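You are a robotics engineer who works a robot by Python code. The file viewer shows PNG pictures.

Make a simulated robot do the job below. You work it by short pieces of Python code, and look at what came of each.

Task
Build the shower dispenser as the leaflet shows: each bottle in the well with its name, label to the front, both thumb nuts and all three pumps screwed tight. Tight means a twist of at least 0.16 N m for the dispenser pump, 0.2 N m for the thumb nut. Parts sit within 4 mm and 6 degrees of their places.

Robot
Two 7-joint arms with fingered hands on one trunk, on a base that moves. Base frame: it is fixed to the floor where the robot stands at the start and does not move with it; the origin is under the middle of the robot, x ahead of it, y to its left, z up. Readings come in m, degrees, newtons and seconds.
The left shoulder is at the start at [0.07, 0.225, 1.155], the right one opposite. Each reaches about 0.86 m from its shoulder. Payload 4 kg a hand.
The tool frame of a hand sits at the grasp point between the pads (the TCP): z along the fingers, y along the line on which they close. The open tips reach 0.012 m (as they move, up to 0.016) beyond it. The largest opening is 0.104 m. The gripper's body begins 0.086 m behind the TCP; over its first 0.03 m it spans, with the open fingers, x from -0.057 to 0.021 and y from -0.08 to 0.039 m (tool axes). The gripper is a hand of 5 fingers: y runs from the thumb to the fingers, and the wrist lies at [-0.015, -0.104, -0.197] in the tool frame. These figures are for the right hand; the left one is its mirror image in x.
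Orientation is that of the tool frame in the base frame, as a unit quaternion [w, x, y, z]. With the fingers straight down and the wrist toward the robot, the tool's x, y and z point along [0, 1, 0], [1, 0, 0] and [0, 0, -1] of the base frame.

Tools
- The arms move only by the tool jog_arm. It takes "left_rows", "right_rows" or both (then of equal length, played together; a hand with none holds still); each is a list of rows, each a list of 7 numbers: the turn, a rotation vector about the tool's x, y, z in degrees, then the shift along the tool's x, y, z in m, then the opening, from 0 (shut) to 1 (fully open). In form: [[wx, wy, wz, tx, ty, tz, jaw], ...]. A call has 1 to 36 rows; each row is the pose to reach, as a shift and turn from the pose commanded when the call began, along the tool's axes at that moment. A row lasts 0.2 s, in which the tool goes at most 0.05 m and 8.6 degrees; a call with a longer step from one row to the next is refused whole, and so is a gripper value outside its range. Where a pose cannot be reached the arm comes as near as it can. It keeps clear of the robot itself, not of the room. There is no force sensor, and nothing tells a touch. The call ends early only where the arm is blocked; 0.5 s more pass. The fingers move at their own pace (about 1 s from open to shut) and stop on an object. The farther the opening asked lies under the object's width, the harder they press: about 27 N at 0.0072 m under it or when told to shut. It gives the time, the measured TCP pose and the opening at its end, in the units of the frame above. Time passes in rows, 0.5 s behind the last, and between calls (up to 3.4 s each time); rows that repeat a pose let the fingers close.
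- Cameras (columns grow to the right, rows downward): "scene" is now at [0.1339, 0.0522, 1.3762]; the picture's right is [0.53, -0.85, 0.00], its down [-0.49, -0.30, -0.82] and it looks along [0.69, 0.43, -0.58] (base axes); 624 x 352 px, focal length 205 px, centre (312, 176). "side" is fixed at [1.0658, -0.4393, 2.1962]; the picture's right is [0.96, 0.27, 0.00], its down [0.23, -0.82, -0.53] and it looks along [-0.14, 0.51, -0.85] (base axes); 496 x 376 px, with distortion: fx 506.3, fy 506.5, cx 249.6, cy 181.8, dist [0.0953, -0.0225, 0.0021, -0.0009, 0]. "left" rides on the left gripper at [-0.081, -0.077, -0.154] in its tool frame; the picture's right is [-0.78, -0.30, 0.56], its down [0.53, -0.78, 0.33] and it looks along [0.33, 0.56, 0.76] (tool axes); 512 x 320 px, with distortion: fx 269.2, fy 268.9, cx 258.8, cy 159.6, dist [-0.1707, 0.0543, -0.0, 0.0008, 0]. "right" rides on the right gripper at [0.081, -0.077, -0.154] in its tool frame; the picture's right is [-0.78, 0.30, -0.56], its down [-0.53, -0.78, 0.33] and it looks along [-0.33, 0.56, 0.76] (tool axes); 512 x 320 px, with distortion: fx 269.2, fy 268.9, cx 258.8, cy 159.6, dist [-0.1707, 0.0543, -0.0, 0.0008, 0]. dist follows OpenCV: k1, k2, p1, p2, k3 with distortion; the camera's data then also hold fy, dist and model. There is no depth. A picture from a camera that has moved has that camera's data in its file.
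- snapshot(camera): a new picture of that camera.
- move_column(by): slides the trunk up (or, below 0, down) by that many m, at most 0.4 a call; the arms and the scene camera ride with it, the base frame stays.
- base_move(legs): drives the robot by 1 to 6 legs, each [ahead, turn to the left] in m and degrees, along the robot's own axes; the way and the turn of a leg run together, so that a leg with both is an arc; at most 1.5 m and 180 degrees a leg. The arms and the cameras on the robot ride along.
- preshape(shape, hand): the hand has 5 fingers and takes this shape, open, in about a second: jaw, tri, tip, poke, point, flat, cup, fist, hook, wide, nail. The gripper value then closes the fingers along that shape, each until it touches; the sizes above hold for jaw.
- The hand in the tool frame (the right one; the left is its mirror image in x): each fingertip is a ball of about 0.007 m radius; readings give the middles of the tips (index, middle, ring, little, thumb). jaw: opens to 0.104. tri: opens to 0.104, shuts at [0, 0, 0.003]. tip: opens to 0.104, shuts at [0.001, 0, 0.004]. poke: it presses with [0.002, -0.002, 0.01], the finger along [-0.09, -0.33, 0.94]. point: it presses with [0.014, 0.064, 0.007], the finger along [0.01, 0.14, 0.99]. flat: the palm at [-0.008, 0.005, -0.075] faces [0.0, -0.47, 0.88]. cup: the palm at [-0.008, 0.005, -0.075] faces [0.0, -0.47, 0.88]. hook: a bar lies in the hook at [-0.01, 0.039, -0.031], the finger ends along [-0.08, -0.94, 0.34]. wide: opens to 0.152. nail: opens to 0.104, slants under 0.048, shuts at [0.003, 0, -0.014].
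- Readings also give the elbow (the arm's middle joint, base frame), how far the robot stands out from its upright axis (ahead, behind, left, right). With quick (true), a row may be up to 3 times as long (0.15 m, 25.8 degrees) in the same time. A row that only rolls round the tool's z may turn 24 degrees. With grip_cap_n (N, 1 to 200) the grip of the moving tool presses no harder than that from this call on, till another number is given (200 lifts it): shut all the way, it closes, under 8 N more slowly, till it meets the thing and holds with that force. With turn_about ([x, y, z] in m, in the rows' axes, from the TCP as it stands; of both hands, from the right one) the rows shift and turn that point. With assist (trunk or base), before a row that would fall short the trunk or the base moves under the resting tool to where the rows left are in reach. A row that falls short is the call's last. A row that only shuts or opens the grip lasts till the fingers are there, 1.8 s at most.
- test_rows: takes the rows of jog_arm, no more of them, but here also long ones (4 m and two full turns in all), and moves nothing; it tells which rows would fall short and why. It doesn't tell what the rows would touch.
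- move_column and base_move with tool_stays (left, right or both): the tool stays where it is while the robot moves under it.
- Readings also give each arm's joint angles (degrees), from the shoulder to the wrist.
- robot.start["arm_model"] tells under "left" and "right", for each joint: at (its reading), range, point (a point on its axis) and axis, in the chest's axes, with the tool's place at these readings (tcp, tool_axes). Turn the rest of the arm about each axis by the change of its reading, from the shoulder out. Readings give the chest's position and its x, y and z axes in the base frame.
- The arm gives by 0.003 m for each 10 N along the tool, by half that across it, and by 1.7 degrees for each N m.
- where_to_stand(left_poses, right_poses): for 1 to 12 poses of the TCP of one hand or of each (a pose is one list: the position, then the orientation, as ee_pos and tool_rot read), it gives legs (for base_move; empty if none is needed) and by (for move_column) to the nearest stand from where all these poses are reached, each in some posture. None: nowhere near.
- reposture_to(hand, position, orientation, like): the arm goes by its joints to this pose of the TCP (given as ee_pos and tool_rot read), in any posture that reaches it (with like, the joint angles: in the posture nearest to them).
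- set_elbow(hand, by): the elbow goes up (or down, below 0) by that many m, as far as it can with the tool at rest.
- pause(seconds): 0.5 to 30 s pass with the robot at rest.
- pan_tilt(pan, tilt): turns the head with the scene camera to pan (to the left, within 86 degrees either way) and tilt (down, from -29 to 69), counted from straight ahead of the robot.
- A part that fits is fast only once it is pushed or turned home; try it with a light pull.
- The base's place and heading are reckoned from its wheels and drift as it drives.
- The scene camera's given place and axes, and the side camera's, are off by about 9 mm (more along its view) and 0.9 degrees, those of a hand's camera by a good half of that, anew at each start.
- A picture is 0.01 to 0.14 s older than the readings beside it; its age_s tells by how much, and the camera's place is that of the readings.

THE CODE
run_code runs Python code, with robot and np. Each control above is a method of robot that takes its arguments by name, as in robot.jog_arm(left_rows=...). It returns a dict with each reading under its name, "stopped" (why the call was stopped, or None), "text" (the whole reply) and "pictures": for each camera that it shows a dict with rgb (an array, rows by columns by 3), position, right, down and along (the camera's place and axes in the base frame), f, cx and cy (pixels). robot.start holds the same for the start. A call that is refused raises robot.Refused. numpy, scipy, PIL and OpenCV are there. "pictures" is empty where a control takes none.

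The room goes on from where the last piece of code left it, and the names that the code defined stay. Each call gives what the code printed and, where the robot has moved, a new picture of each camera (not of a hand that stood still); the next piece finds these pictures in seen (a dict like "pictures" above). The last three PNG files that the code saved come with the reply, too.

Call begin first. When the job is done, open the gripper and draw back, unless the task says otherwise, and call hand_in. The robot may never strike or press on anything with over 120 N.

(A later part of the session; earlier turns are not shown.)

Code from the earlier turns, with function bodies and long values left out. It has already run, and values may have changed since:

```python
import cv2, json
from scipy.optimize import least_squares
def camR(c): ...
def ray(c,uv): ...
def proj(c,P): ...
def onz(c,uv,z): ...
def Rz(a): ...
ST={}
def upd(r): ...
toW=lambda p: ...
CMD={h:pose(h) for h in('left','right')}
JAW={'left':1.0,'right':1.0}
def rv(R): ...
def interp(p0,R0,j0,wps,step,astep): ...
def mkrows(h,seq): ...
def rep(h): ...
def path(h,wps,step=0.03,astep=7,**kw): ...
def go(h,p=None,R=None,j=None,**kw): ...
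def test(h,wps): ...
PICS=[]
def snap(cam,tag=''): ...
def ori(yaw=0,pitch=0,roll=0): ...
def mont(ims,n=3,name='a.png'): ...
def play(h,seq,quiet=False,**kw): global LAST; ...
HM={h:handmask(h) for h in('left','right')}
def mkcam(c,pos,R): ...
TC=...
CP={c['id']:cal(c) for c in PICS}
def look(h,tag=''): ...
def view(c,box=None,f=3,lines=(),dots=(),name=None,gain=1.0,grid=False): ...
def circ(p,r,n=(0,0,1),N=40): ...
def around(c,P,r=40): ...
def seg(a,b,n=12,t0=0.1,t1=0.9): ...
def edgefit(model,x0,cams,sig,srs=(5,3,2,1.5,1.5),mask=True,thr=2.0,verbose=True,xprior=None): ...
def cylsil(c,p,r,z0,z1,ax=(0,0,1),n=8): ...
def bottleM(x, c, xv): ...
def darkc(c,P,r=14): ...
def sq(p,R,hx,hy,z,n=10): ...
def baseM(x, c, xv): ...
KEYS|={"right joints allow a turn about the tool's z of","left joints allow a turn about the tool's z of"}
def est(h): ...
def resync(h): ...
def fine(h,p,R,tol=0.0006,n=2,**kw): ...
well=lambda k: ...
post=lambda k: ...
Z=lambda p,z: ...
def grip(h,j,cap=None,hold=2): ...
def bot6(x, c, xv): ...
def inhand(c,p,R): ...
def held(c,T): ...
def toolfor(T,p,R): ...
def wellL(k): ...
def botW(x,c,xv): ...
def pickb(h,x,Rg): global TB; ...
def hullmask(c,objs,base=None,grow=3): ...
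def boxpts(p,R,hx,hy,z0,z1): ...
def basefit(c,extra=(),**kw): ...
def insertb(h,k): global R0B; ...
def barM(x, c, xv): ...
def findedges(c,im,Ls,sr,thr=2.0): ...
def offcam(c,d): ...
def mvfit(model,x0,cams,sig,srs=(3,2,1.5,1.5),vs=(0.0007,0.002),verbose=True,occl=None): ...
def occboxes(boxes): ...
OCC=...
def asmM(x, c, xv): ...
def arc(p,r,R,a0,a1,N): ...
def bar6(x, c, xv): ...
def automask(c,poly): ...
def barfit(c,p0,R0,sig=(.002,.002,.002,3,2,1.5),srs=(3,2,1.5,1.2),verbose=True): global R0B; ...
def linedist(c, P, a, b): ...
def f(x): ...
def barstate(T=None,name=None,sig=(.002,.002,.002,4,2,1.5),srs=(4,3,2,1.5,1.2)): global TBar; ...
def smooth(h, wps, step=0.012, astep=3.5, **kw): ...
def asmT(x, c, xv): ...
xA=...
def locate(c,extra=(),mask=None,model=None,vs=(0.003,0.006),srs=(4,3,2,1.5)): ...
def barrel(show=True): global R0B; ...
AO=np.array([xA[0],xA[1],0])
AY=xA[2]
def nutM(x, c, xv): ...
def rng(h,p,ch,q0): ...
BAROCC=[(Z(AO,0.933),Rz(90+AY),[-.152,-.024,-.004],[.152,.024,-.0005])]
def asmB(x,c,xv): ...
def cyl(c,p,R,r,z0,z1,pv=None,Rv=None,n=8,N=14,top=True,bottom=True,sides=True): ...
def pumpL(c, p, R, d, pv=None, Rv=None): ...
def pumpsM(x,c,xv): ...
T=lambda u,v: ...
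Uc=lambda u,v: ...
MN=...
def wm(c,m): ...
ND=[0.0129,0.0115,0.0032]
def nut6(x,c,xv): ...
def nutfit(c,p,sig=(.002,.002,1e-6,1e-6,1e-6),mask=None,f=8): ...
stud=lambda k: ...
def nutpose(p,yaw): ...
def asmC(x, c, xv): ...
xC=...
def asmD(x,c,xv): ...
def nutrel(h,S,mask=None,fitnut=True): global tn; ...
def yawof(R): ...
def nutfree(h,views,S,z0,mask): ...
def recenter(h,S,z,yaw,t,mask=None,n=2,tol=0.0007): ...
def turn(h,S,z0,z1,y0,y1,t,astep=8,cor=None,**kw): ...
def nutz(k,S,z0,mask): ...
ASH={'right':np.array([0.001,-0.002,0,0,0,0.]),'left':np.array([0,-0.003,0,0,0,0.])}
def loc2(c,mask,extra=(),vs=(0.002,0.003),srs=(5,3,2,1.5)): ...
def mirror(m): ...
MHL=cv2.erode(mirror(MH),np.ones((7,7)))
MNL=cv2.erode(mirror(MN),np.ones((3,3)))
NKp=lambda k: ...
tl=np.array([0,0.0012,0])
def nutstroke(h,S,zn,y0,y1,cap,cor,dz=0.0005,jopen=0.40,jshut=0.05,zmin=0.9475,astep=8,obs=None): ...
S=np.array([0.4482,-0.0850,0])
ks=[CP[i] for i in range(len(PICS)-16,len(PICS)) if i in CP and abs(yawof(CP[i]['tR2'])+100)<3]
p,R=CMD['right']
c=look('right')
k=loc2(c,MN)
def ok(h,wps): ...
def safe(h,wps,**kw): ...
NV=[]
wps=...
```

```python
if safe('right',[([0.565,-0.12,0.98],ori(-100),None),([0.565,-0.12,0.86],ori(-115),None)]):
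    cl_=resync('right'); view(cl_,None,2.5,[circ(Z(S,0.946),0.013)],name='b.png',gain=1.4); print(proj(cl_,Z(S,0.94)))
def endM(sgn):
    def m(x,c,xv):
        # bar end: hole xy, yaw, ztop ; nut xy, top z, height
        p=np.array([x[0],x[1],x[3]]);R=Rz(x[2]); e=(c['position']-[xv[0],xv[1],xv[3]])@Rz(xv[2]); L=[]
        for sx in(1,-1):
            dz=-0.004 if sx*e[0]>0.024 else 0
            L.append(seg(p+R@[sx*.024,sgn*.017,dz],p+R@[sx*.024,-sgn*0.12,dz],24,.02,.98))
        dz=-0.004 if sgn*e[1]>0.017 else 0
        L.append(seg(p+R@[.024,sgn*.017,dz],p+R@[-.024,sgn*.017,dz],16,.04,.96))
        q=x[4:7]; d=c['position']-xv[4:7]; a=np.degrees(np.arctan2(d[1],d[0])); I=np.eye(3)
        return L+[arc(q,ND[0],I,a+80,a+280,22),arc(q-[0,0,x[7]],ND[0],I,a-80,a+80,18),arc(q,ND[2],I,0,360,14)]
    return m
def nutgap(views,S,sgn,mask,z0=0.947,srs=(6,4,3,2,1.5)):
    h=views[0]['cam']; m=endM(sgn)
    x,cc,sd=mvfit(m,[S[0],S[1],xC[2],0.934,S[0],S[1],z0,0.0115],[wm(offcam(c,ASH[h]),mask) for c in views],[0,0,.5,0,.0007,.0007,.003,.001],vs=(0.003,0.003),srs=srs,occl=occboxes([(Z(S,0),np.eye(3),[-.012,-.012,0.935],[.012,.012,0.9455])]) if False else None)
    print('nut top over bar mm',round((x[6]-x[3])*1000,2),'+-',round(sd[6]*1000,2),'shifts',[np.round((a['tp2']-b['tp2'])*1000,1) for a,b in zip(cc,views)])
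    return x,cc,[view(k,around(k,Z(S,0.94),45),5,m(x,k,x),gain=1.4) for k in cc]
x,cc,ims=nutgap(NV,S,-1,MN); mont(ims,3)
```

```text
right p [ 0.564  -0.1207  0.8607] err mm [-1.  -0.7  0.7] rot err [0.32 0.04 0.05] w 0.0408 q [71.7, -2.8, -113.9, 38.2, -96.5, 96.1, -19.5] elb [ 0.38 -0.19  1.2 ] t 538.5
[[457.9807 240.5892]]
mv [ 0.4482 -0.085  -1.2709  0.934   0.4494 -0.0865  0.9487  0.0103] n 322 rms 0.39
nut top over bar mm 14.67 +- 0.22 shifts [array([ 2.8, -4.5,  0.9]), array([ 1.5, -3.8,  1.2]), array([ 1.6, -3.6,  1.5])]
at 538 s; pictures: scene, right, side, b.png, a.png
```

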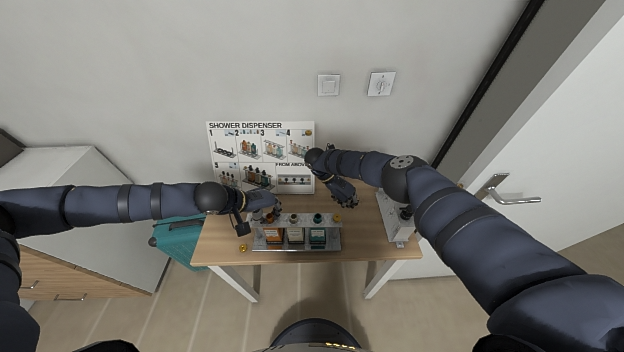

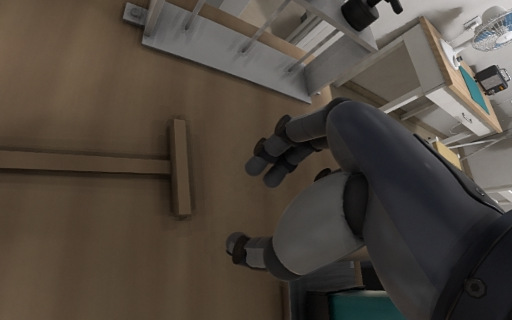

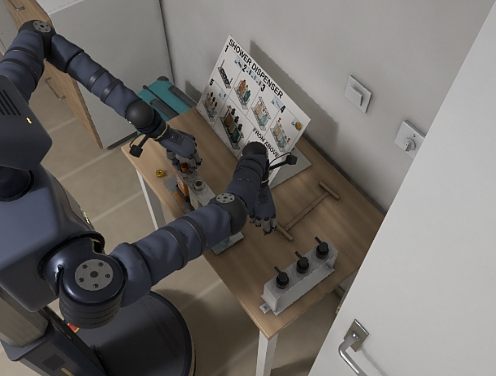

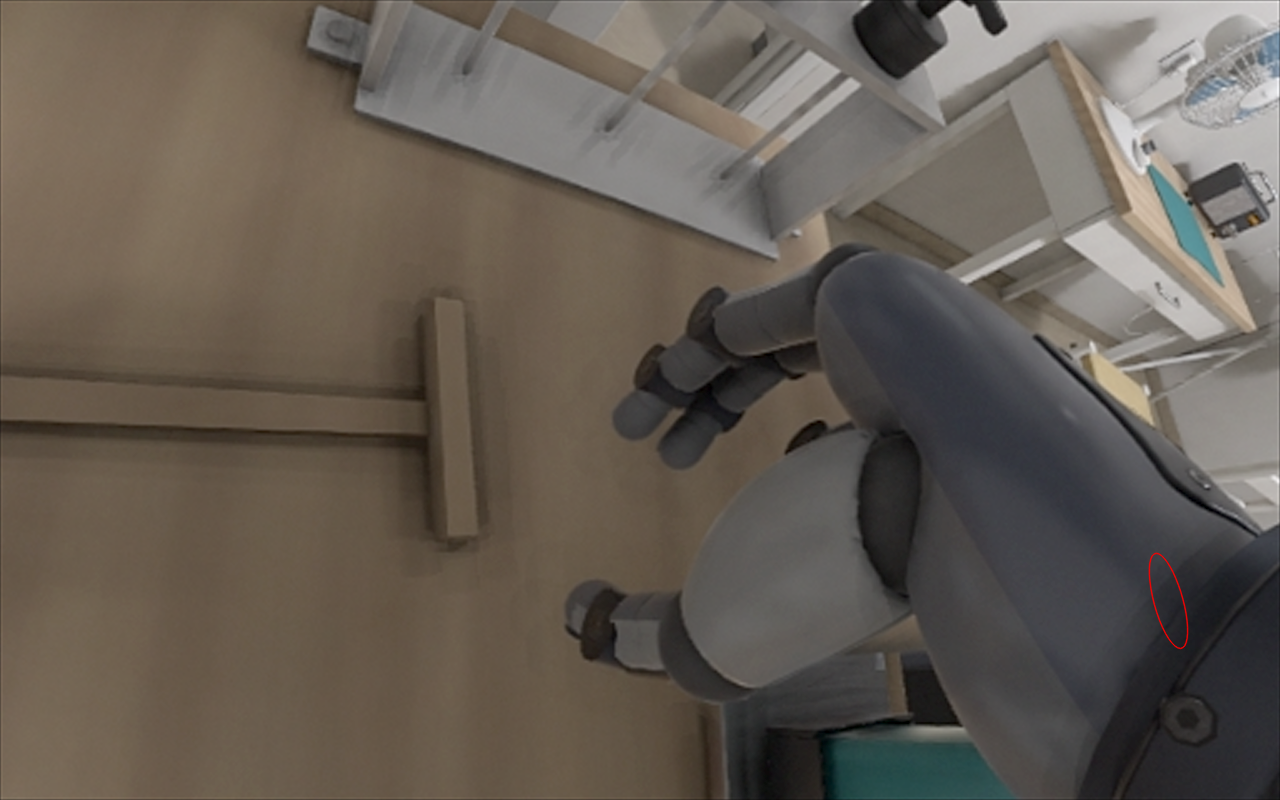

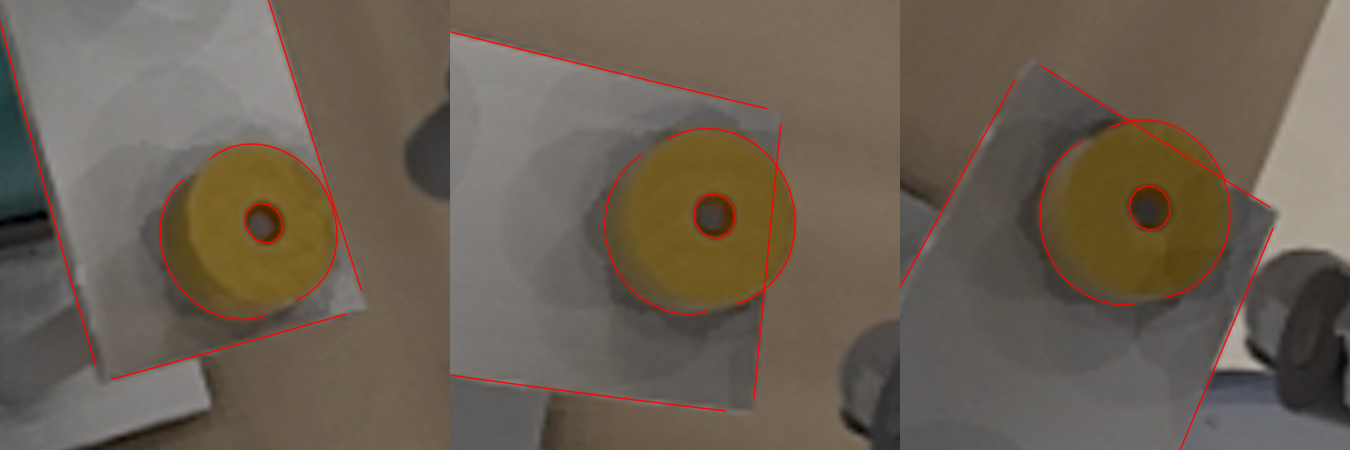

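```python
for p,R in(([0.33,-0.05,0.85],ori(0)),([0.32,-0.05,0.83],ori(0)),([0.33,-0.08,0.84],ori(10))):
    print(proj(mkcam(NV[0],np.array(p)+R@TC['right'][0],R@TC['right'][1]),Z(S,0.94)))
SV=[([0.565,-0.12,0.99],ori(-100),None),([0.46,-0.14,1.0],ori(-30),None),([0.36,-0.13,0.97],ori(0),None),([0.335,-0.11,0.90],ori(0),None),([0.33,-0.05,0.84],ori(0),None)]
if safe('right',SV):
    cl_=resync('right'); view(cl_,None,2,[circ(Z(S,0.946),0.013)],name='b.png',gain=1.4)
    view(cl_,around(cl_,Z(S,0.94),40),12,name='a.png',gain=1.3)
```

```text
[[405.101   65.4495]]
[[428.2292  43.6882]]
[[410.17    51.0696]]
right p [ 0.3286 -0.0506  0.8385] err mm [-1.4 -0.6 -1.5] rot err [-0.15  0.07 -0.31] w 0.0408 q [72.8, 10.4, -138.3, 119.3, -163.5, 85.7, -41.5] elb [ 0.38 -0.27  1.21] t 544.3
at 544 s; pictures: scene, right, side, b.png, a.png
```

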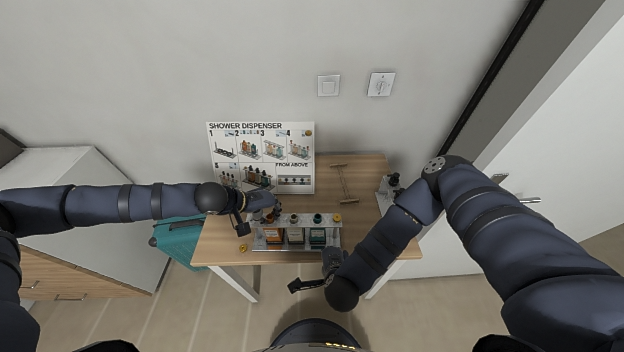

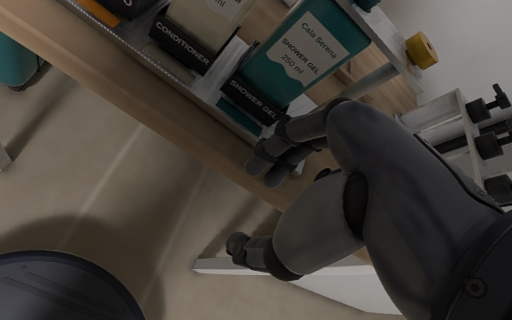

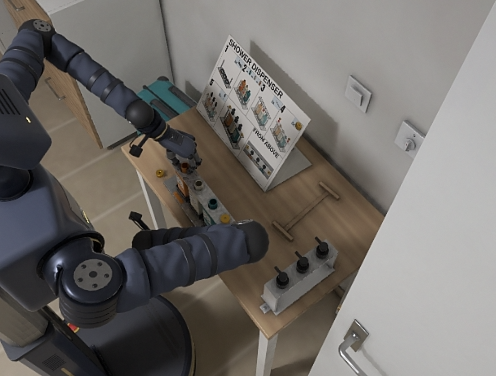

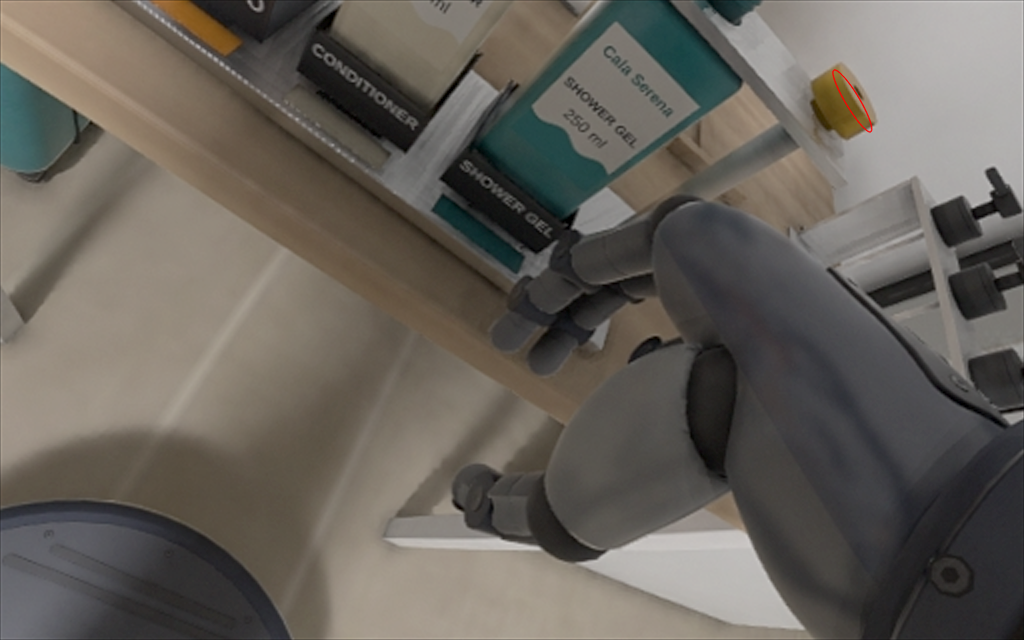

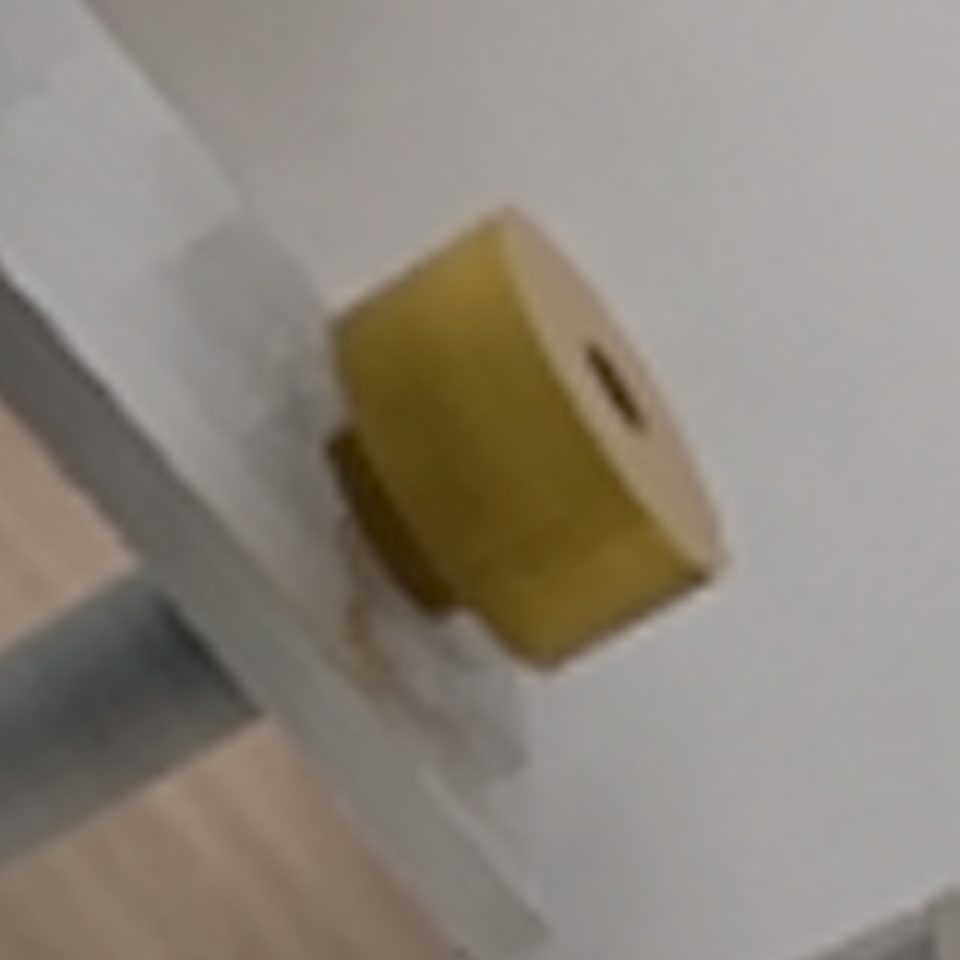

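```python
def sideM(sgn):
    em=endM(sgn)
    def m(x,c,xv):
        L=em(x,c,xv); q=x[4:7]; d=c['position']-xv[4:7]; a=np.degrees(np.arctan2(d[1],d[0])); I=np.eye(3)
        if d[2]<0.08:
            L=L[:3]+[arc(q,ND[0],I,0,360,36),L[4]]+cylsil(c,Z(q,0),ND[0],q[2]-x[7],q[2],n=8)+[arc(q-[0,0,x[9]],x[8],I,a-75,a+75,14)]
            p=np.array([x[0],x[1],x[3]]);R=Rz(x[2]); L.append(seg(p+R@[-.024,sgn*.017,0],p+R@[-.024,-sgn*0.12,0],24,.02,.98))
            L+=cylsil(c,Z(q,0),0.0065,0.89,0.925,n=10)
        return L
    return m
m=sideM(-1)
x0=[S[0],S[1],xC[2],0.934,S[0],S[1],0.9485,0.010,0.0068,0.014]
ASH['right'][:3]=[0.002,-0.004,0.001]
xs,cc,sd=mvfit(m,x0,[wm(offcam(c,ASH['right']),MN) for c in NV+[cl_]],[0,0,.5,0,.0007,.0007,.003,.001,.001,.002],vs=(0.003,0.003),srs=(5,4,3,2,1.5,1.2)); print(sd*1000)
print('top over bar',(xs[6]-xs[3])*1000,'gap',(xs[6]-xs[9]-xs[3])*1000,[np.round((a['tp2']-b['tp2'])*1000,1) for a,b in zip(cc,NV+[cl_])])
view(cc[-1],around(cc[-1],Z(S,0.94),45),11,m(xs,cc[-1],xs),name='a.png',gain=1.3);
```

```text
mv [ 0.4482 -0.085  -1.2964  0.934   0.4494 -0.0865  0.9492  0.0108  0.0068  0.0148] n 467 rms 0.34
[  0.       0.     123.239    0.       0.0955   0.1054   0.1148   0.1202   0.5479   0.2407]
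top over bar 15.157694498784458 gap 0.3193982861547928 [array([ 2.9, -4.4,  1.2]), array([ 1.5, -3.7,  1.5]), array([ 1.5, -3.5,  1.8]), array([ 1.5, -3.4,  0.3])]
at 544 s; pictures: a.png
```

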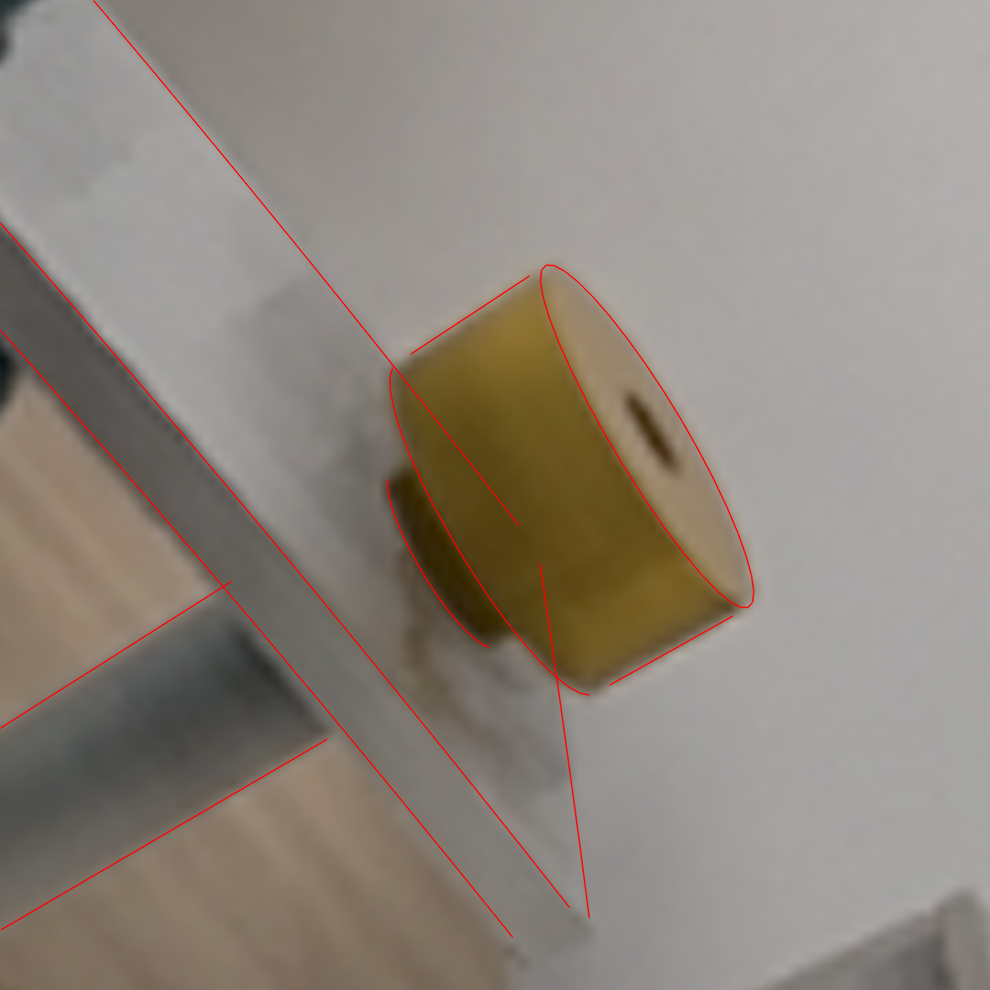

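```python
ND=[0.0129,0.0107,0.0032]
resync('right')
safe('right',[([0.335,-0.11,0.90],ori(0),None),([0.36,-0.13,0.98],ori(0),None),([0.448,-0.083,0.985],ori(15),0.42)],quiet=True)
upd(robot.set_elbow(hand='right',by=0.06))
NRr=np.array([0.4479,-0.0829,0.9477])
def centre_nut(h,N,yaw,dz=0.0008,n=3,t=(-0.0004,0.0016),tol=0.0006):
    mask=MN if h=='right' else MNL; R=ori(yaw); N=N.copy(); tt=np.array([t[0]*(1 if h=='right' else -1),t[1],dz])
    for i in range(n+1):
        c=resync(h)
        x=edgefit(nut6,[*N,0,0],[wm(c,mask)],(.003,.003,1e-6,1e-6,1e-6),srs=(6,4,3,2,1.5),verbose=False); N[:2]=x[:2]
        p=N-R@tt; e=c['tp2']-p
        if (np.linalg.norm(e[:2])<tol and abs(e[2])<0.001) or i==n: break
        go(h,p if abs(e[2])>0.004 else c['tp2']-0.8*e,R,quiet=True,step=0.006)
    print('centred err',np.round(e*1000,1),'N',N)
    return N,c,tt
def flow(c1,c2,mask,zs=0.802):
    # small motion of the camera between two pictures from tracked corners
    g1,g2=[cv2.cvtColor(c['rgb'],cv2.COLOR_RGB2GRAY) for c in(c1,c2)]
    p=cv2.goodFeaturesToTrack(g1,250,0.01,6,mask=cv2.erode(mask,np.ones((15,15))))
    q,st,er=cv2.calcOpticalFlowPyrLK(g1,g2,p,None,winSize=(15,15),maxLevel=2); p=p[st[:,0]>0,0];q=q[st[:,0]>0,0]
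    P=[]
    for u in p:
        o,d=ray(c1,u); X=o+d*min(3,(zs-o[2])/min(d[2],-1e-3))
        if X[0]<0.36 or X[1]<-0.37 or X[1]>0.42: X=o+d*min(3,(0-o[2])/min(d[2],-1e-3))
        elif 0.39<X[0]<0.56 and -0.15<X[1]<0.25: X=o+d*(0.91-o[2])/d[2]
        P.append(X)
    P=np.array(P)
    o=least_squares(lambda z:np.r_[(proj(offcam(c1,z*[.002,.002,.002,.01,.01,.01]),P)-q).ravel()/0.15,z],np.zeros(6),loss='cauchy')
    return o.x[:3]*2,np.degrees(o.x[3:]*.01)
def tighten(h,N,y0,y1,cap,astep=4,steps=1,tt=None,jopen=0.42,jpre=0.28):
    p,R=CMD[h]; play(h,[(p,R,jpre),(p,R,0),(p,R,0),(p,R,0)],quiet=True,grip_cap_n=cap); cs=[look(h)]; print('closed w',ST[h+'_width'])
    p,R=CMD[h]; ax=p+R@tt; ys=np.linspace(y0,y1,steps+1)
    for a,b in zip(ys[:-1],ys[1:]):
        turn(h,ax,ax[2],ax[2],a,b,tt,astep=astep,quiet=True); c=look(h); cs.append(c)
        print(' yaw',b,'lag',round(yawof(c['tR2'])-b,2),'pos err',np.round((c['tp2']-CMD[h][0])*1000,1),'w',ST[h+'_width'],'tips',np.round(np.array(ST[h+'_fingertips'])[[0,1,4]]*1000,1).tolist())
    p,R=CMD[h]; play(h,[(p,R,jopen)]*2,quiet=True); c2=look(h); cs.append(c2)
    print(' spring mm,deg',*[np.round(v,2) for v in flow(cs[-2],c2,HM[h])],'read',np.round(rv(c2['tR2']@cs[-2]['tR2'].T),2))
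    return cs
resync('right'); go('right',NRr+[0,0,0.015],ori(15),quiet=True)
NRr,c,tt=centre_nut('right',NRr,15)
cs=tighten('right',NRr,15,-45,200,steps=3,tt=tt)
mont([view(k,(205,140,310,260),4.5,gain=1.5) for k in [c]+cs],3)
```

```text
centred err [-0.2  1.2  0.5] N [ 0.4478 -0.082   0.9477]
closed w 0.0196
 yaw -5.0 lag 0.51 pos err [-1.8  0.2  0.1] w 0.0176 tips [[10.2, 13.3, 2.2], [-8.2, 17.1, 2.8], [-4.9, -14.8, 2.2]]
 yaw -25.0 lag 0.55 pos err [-1.   0.5 -1.2] w 0.018 tips [[9.6, 14.1, 1.9], [-9.0, 16.8, 3.3], [-2.4, -15.4, 1.9]]
 yaw -45.0 lag 0.01 pos err [ 4.  -3.4  0. ] w 0.008 tips [[8.1, 10.0, 3.1], [-13.8, 7.2, 2.8], [11.0, 5.5, -4.5]]
 spring mm,deg [-2.01  5.94 -2.77] [ 0.12  0.62 -0.19] read [0.15 0.34 0.03]
at 560 s; pictures: scene, right, side, a.png
```

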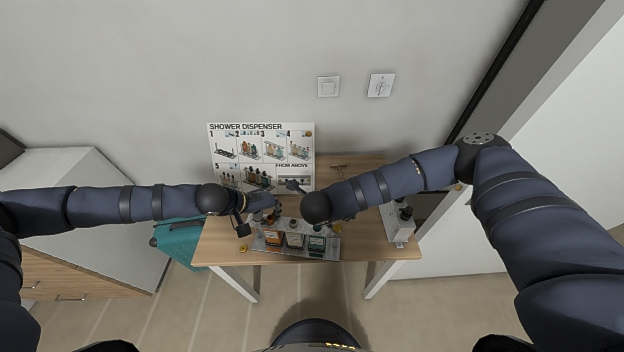

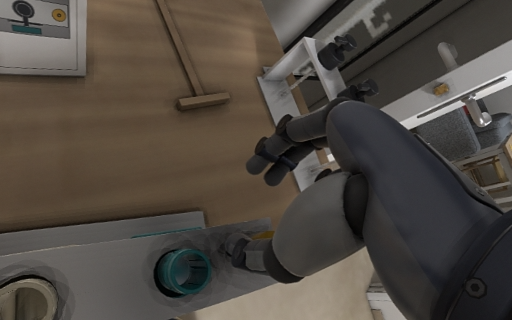

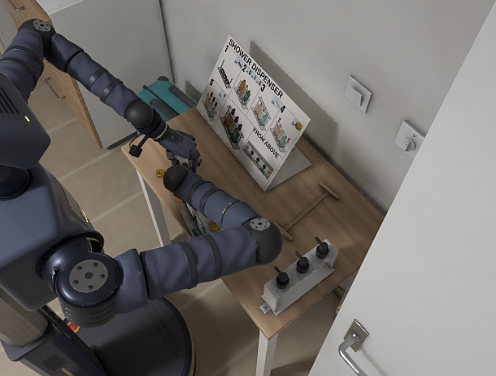

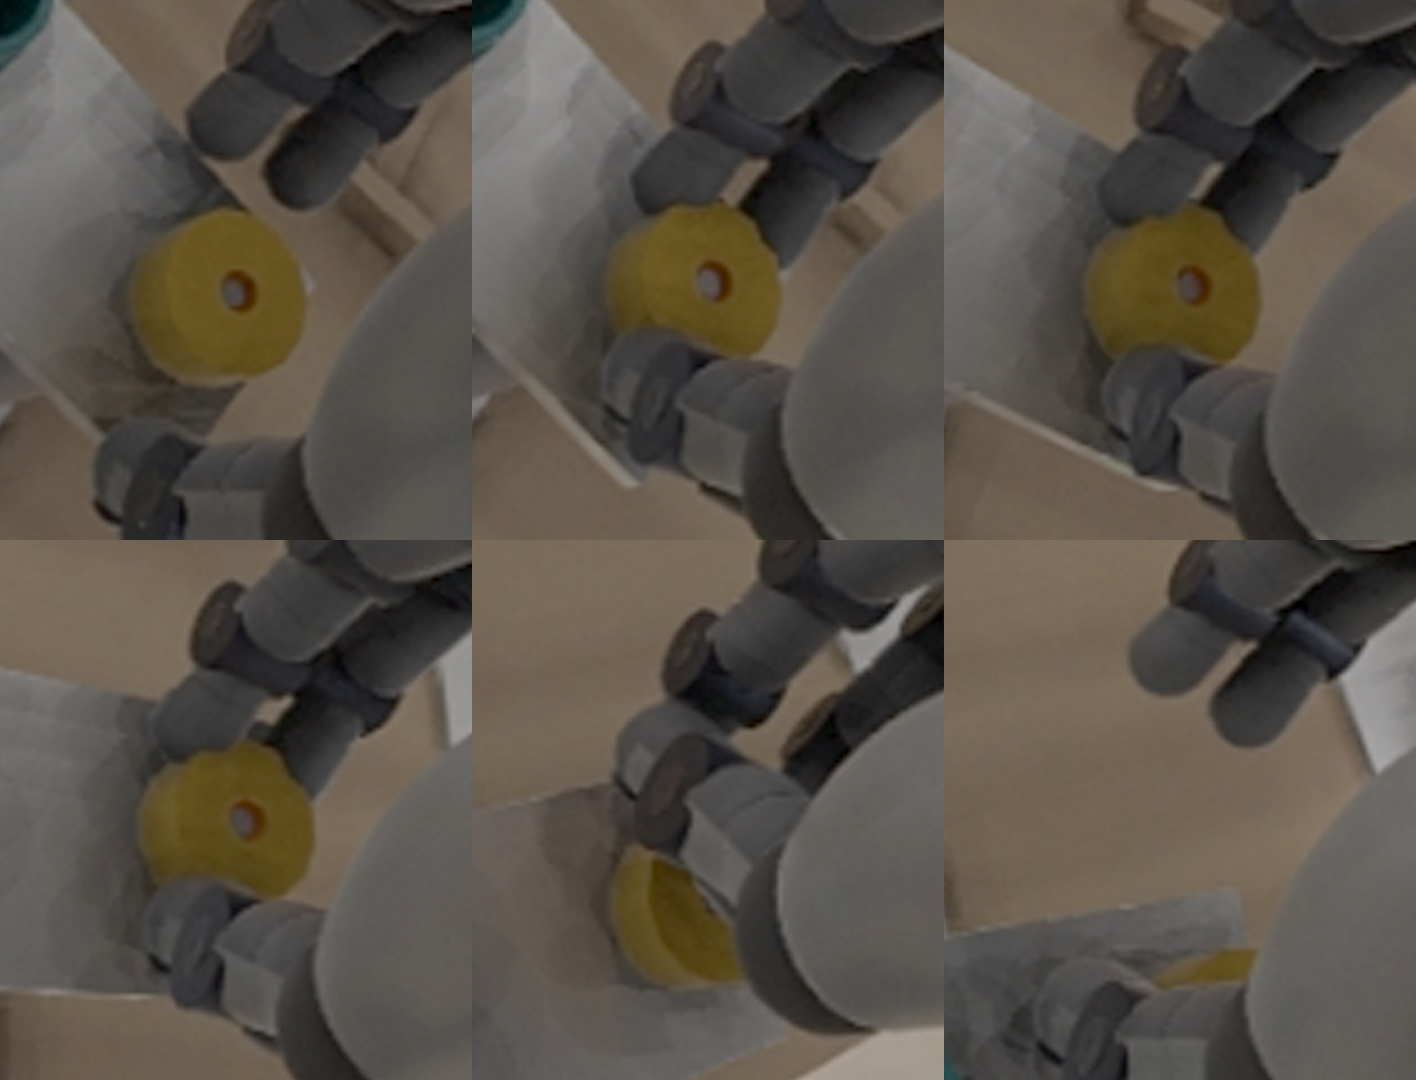

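```python
p,R=CMD['right']; go('right',p+[0,0,0.04],step=0.006); resync('right')
go('right',[0.44,-0.11,1.0],ori(0)); c1=resync('right')
cl2=look('left'); rep('left')
view(c1,None,2,name='a.png',gain=1.3); view(cl2,None,2,name='b.png',gain=1.3)
view(snap('scene'),(220,180,380,290),6,name='c.png');
```

```text
right p [ 0.4457 -0.0782  0.9892] err mm [-1.1  1.2  0.2] rot err [-0.11  0.12  0.02] w 0.0458 q [87.1, 17.2, -112.0, 114.5, -123.3, 101.4, -33.9] elb [ 0.39 -0.3   1.29] t 562.1
right p [ 0.4381 -0.1104  1.0006] err mm [-1.9 -0.4  0.6] rot err [ 0.18 -0.18  0.16] w 0.0458 q [96.9, 34.7, -124.3, 130.3, -144.9, 73.1, -67.7] elb [ 0.35 -0.4   1.34] t 564.1
left p [0.448  0.1283 0.9479] err mm [-3.5  2.  -0.9] rot err [-0.43 -0.34  0.53] w 0.0169 q [77.1, 54.2, -109.0, 118.5, 46.2, -34.5, 34.7] elb [0.28 0.48 1.27] t 564.1
at 564 s; pictures: scene, right, side, a.png, b.png, c.png
```

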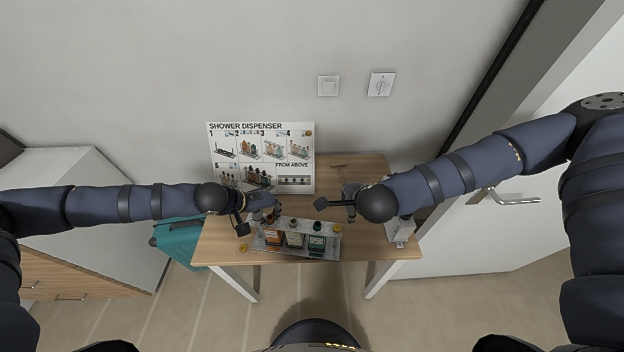

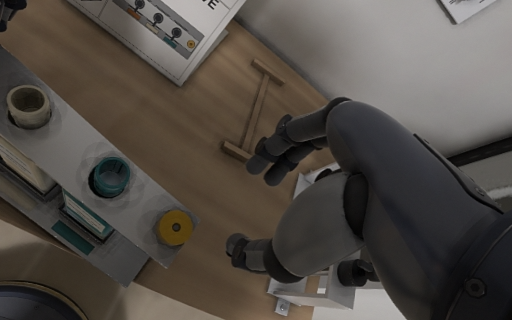

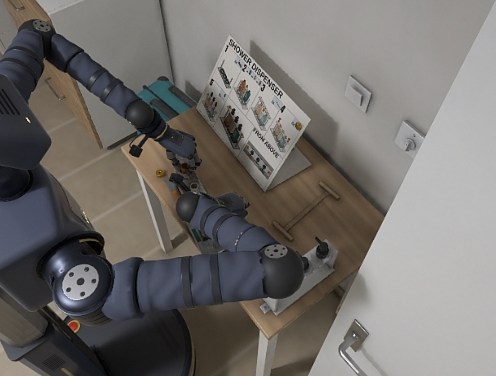

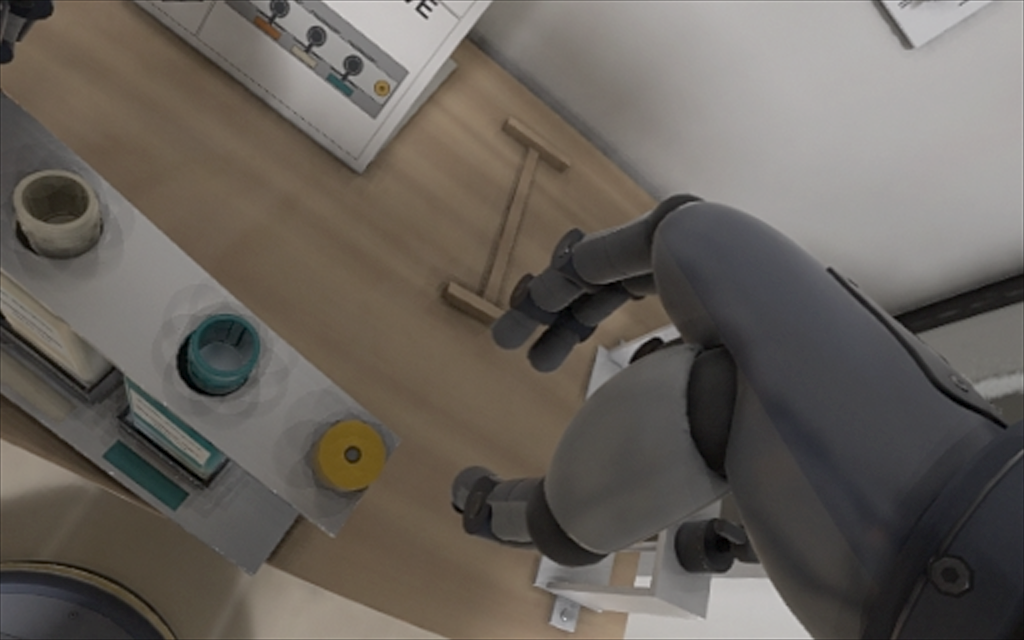

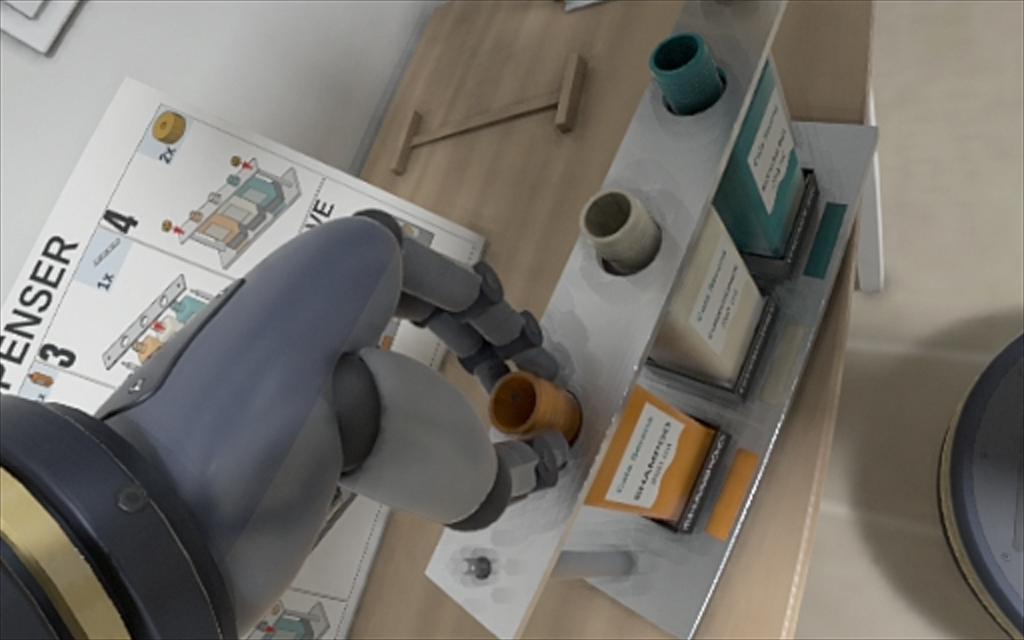

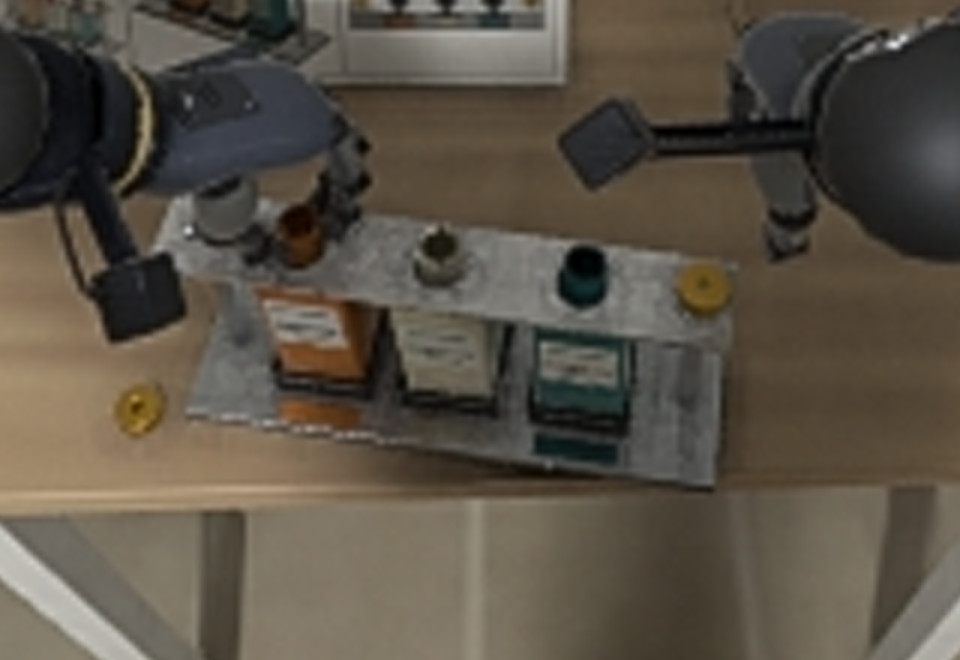

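```python
# ASM: the dispenser's shift (dx,dy,dyaw about AO) from the model, in reading coordinates
def toModel(c,A):
    R=Rz(-A[2]); f=lambda p:R@(p-AO-[A[0],A[1],0])+AO
    k=mkcam(c,f(c['position']),R@camR(c))
    if 'tp2' in c: k['tp2']=f(c['tp2']); k['tR2']=R@c['tR2']
    return k
def m2w(p,A=None):
    A=ASM if A is None else A; return Rz(A[2])@(np.array(p)-AO)+AO+[A[0],A[1],0]
def asmE(x,c,xv):
    # silhouettes of the bar, necks, plate, tags
    p=np.array([x[0],x[1],x[3]]);R=Rz(x[2]); e=(c['position']-p)@R; L=[]
    for sx in(1,-1):
        dz=-0.004 if sx*e[0]>0.024 else 0; L.append(seg(p+R@[sx*.024,.152,dz],p+R@[sx*.024,-.152,dz],50,.02,.98))
        dz=-0.004 if sx*e[1]>0.152 else 0; L.append(seg(p+R@[.024,sx*.152,dz],p+R@[-.024,sx*.152,dz],14,.05,.95))
    L+=[circ([x[9+2*j],x[10+2*j],x[15]],0.0094,N=24) for j in range(3) if (1-j) not in CAPPED]
    return L+sq(AO,Rz(AY),xA[21],xA[22],xA[15],30)+sum([sq(AO+Rz(AY)@[xA[17],k*.075,0],Rz(AY),xA[18],xA[19],xA[20],8) for k in(1,-1)],[])
CAPPED=[]
XO=[(Z(stud(-1),0),np.eye(3),[-.013,-.013,0.934],[.013,.013,0.949])]
def loc2(c,mask,extra=(),vs=(0.002,0.003),srs=(5,3,2,1.5),update=True):
    global ASM
    _,cc,_=mvfit(asmE,xC,[wm(toModel(c,ASM),mask)],np.zeros(len(xC)),srs=srs,vs=vs,occl=occboxes(OCC+BAROCC+XO+list(extra)),verbose=False); k=cc[0]
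    a=-rv(k['tR2']@c['tR2'].T)[2]; d=c['tp2']-AO-Rz(a)@(k['tp2']-AO); k['A']=np.array([d[0],d[1],a]); k['dz']=(k['tp2']-c['tp2'])[2]
    if update: ASM=ASM+0.6*(k['A']-ASM)
    return k
a=onz(c1,(224/2,343/2),0.955); b=onz(c1,(55/2,199/2),0.955); n=onz(c1,(352/2,454/2),0.9478); print(a,b,n)
ang=np.degrees(np.arctan2(*(b-n)[1::-1]))-90-AY; ASM=np.array([*(b-Z(NKp(0),0.955))[:2],ang]); print(ASM)
k=loc2(c1,MN,vs=(0.003,0.01)); print(k['A']); ASM=k['A'].copy()
k2=loc2(cl2,MHL,vs=(0.003,0.01),update=False); print(k2['A'])
mont([view(j,None,1.5,asmE(xC,j,xC),gain=1.3) for j in(k,k2)],2)
print(m2w(NKp(1)),m2w(NKp(-1)))
```

```text
[ 0.4233 -0.0192  0.955 ] [0.4346 0.0536 0.955 ] [ 0.4136 -0.079   0.9478]
[-0.0156  0.0049 -7.7963]
[-0.0146  0.0072 -9.1275]
[-0.0155  0.0031 -8.3698]
[0.449  0.1308 0.    ] [ 0.4223 -0.017   0.    ]
at 564 s; pictures: a.png
```

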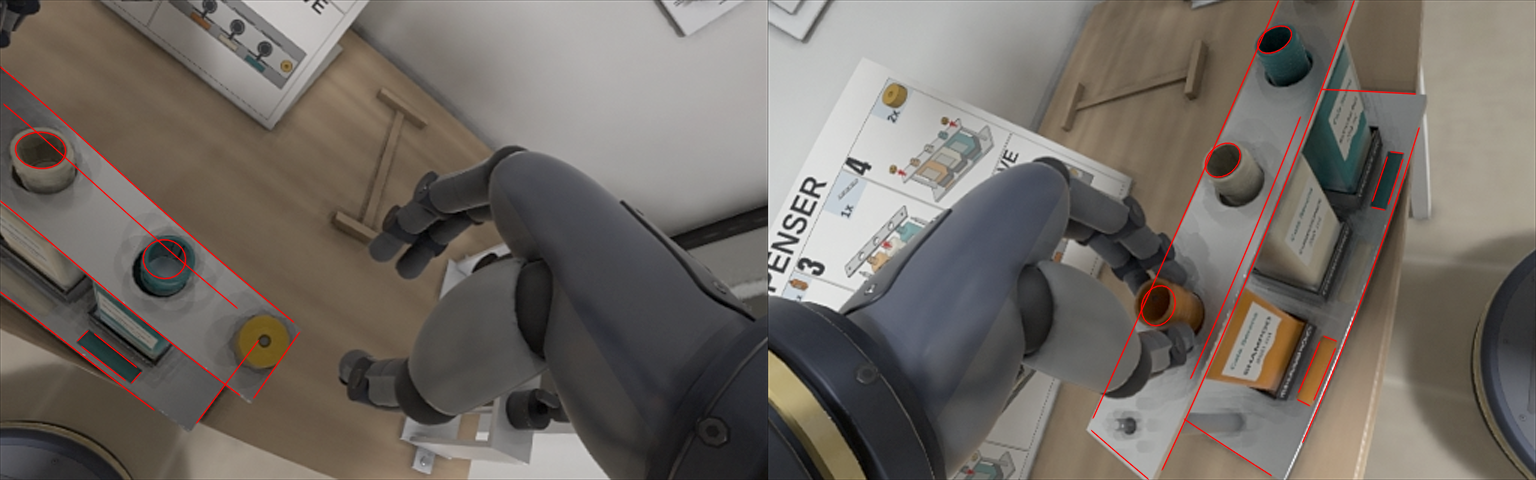

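```python
def play2(seqL,seqR,**kw):
    r=upd(robot.jog_arm(left_rows=mkrows('left',seqL),right_rows=mkrows('right',seqR),**kw))
    for h,sq_ in(('left',seqL),('right',seqR)): CMD[h]=sq_[-1][:2]; JAW[h]=sq_[-1][2]
    extra=[l for l in r['text'].split('\n') if l.split(':')[0] not in KEYS]
    if extra: print('NOTE',extra)
    rep('left'); rep('right')
tp=np.array([0.4233,-0.0192,0]); R=ori(20)
safe('right',[(Z(tp,0.99),R,0.42)],quiet=True)
c=fine('right',Z(tp,0.972)-R@tl,R,n=1)
x=edgefit(lambda x,c,xv:[circ(x,0.0094,N=30)],Z(tp,0.954),[wm(c,MN)],[.003,.003,1e-6]); tp=x
c=fine('right',Z(tp,0.9495)-R@tl,R,n=1,step=0.008)
grip('right',0.28,10); grip('right',0.08,10,hold=3)
resync('left'); resync('right'); piv=CMD['left'][0].copy(); sL=[];sR=[]
for u in np.linspace(0,1,17)[1:]:
    u=u*u*(3-2*u); Rr=Rz(9.0*u); d=np.array([0.007,-0.002,0])*u
    for h,sq_ in(('left',sL),('right',sR)): p,R=CMD[h]; sq_.append((piv+Rr@(p-piv)+d,Rr@R,JAW[h]))
play2(sL,sR)
grip('right',0.42); p,R=CMD['right']; go('right',p+[0,0,0.04],step=0.01,quiet=True)
ASM=np.array([0.004,0.002,0.]); c=resync('right'); k=loc2(c,MN,vs=(0.004,0.015),srs=(9,7,5,3,2,1.5)); ASM=k['A'].copy(); print(ASM,k['dz'])
view(k,None,2,asmE(xC,k,xC),gain=1.3,name='a.png');
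```

```text
right fine err mm [-0.5  0.3 -0.9] deg [ 0.26 -0.01 -0.16] w 0.0458 q [91.7, 22.1, -124.1, 123.8, -150.2, 65.3, -75.0] t 565.8
fit [ 0.4253 -0.0195  0.954 ] n 23 rms px 0.8
right fine err mm [ 1.5 -1.5  0.2] deg [ 0.14 -0.1  -0.16] w 0.0458 q [88.9, 21.8, -125.3, 121.0, -153.2, 64.0, -74.6] t 566.8
right width 0.0278 tips [[9.1, 21.8, 3.9], [-9.0, 22.2, 4.2], [0.3, -23.0, 4.1]]
right width 0.0171 tips [[9.1, 13.6, 2.5], [-7.9, 13.0, 2.3], [0.0, -17.3, 3.0]]
left p [0.4547 0.1257 0.9491] err mm [-0.4 -0.5  1.5] rot err [-0.15  0.14 -0.22] w 0.0177 q [73.4, 53.4, -105.1, 119.5, 38.2, -41.1, 47.4] elb [0.28 0.48 1.25] t 573.6
right p [ 0.4561 -0.024   0.9503] err mm [0.9 0.7 1. ] rot err [-0.18  0.31  0.07] w 0.0154 q [90.4, 25.3, -124.6, 116.2, -150.4, 51.7, -88.1] elb [ 0.38 -0.35  1.31] t 573.6
right width 0.043 tips [[8.5, 27.9, 3.6], [-9.2, 28.5, 4.0], [0.8, -30.6, 2.7]]
[ 0.0012  0.0021 -1.6408] -0.0005171454191138514
at 577 s; pictures: scene, right, left, side, a.png
```

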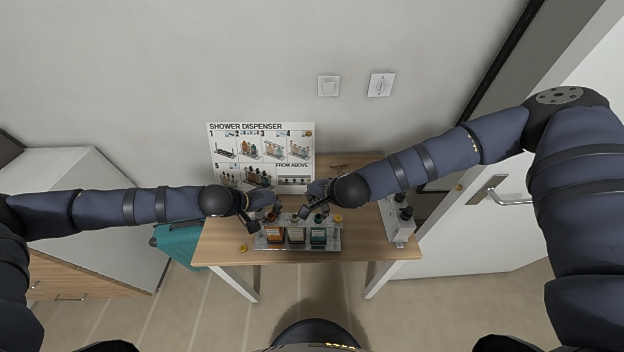

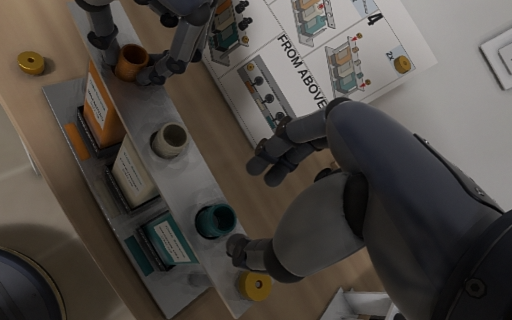

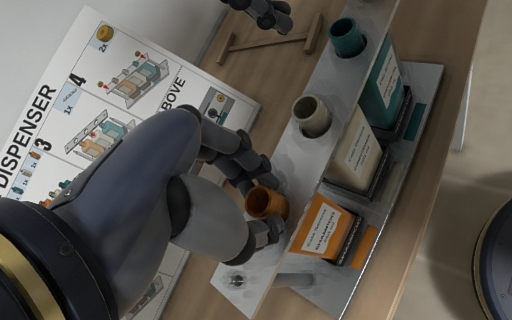

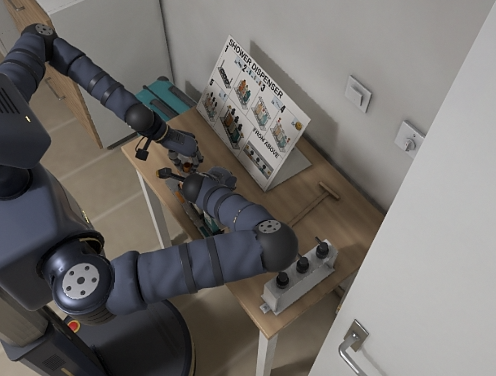

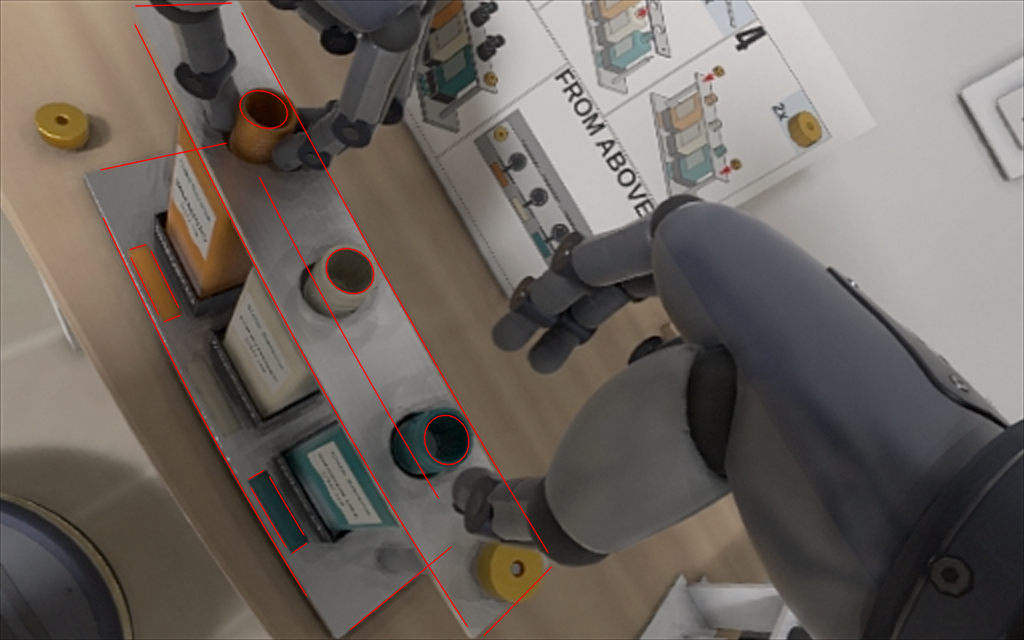

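```python
resync('right'); go('right',[0.45,-0.12,1.02],ori(15),quiet=True)
grip('left',0.42); p,R=CMD['left']; go('left',p+[0,0,0.05],step=0.012,quiet=True); resync('left')
NL=np.array([0.4115,0.2409,0.8133]); RL=ori(20)
if safe('left',[([0.43,0.24,1.0],ori(0),None),(Z(NL,0.98)+[0,0.012,0],RL,0.40),(Z(NL,0.88)+[0,0.008,0],RL,None)]):
    ca=resync('left')
    go('left',Z(NL,0.845)+[0,0.002,0],RL,step=0.012); cb=resync('left')
    go('left',Z(NL,0.828),RL,step=0.01); cc_=resync('left')
    n3,cN,sd=mvfit(nutM,[*NL,0.0129,0.0107,0.0032],[wm(k,MNL) for k in(ca,cb,cc_)],[.004,.004,.002,0,0,0],srs=(6,4,3,2,1.5)); print(sd)
    mont([view(k,around(k,n3[:3],32),7,nutM(n3,k,n3),gain=1.5) for k in cN],3)
```

```text
left width 0.0437 tips [[-9.1, 29.0, 3.7], [8.5, 28.1, 4.5], [0.8, -28.6, 2.9]]
left p [0.4121 0.2499 0.8801] err mm [0.6 1.  0.1] rot err [-0.3  -0.17  0.28] w 0.042 q [56.1, 58.5, -104.7, 123.0, 9.8, -74.9, 110.1] elb [0.23 0.5  1.21] t 584.4
left p [0.4118 0.2446 0.8431] err mm [ 0.3  1.7 -1.9] rot err [0.24 0.27 0.06] w 0.042 q [52.3, 54.6, -105.0, 117.5, 6.8, -73.5, 111.9] elb [0.23 0.48 1.2 ] t 585.4
left p [0.4106 0.2389 0.8295] err mm [-0.9 -2.   1.5] rot err [0.3  0.17 0.06] w 0.042 q [50.5, 52.9, -105.1, 115.1, 5.4, -72.9, 112.9] elb [0.24 0.48 1.18] t 586.2
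mv [0.4136 0.2421 0.8115 0.0129 0.0107 0.0032] n 128 rms 0.3
[0.0004 0.0005 0.0007 0.     0.     0.    ]
at 586 s; pictures: scene, right, left, side, a.png
```

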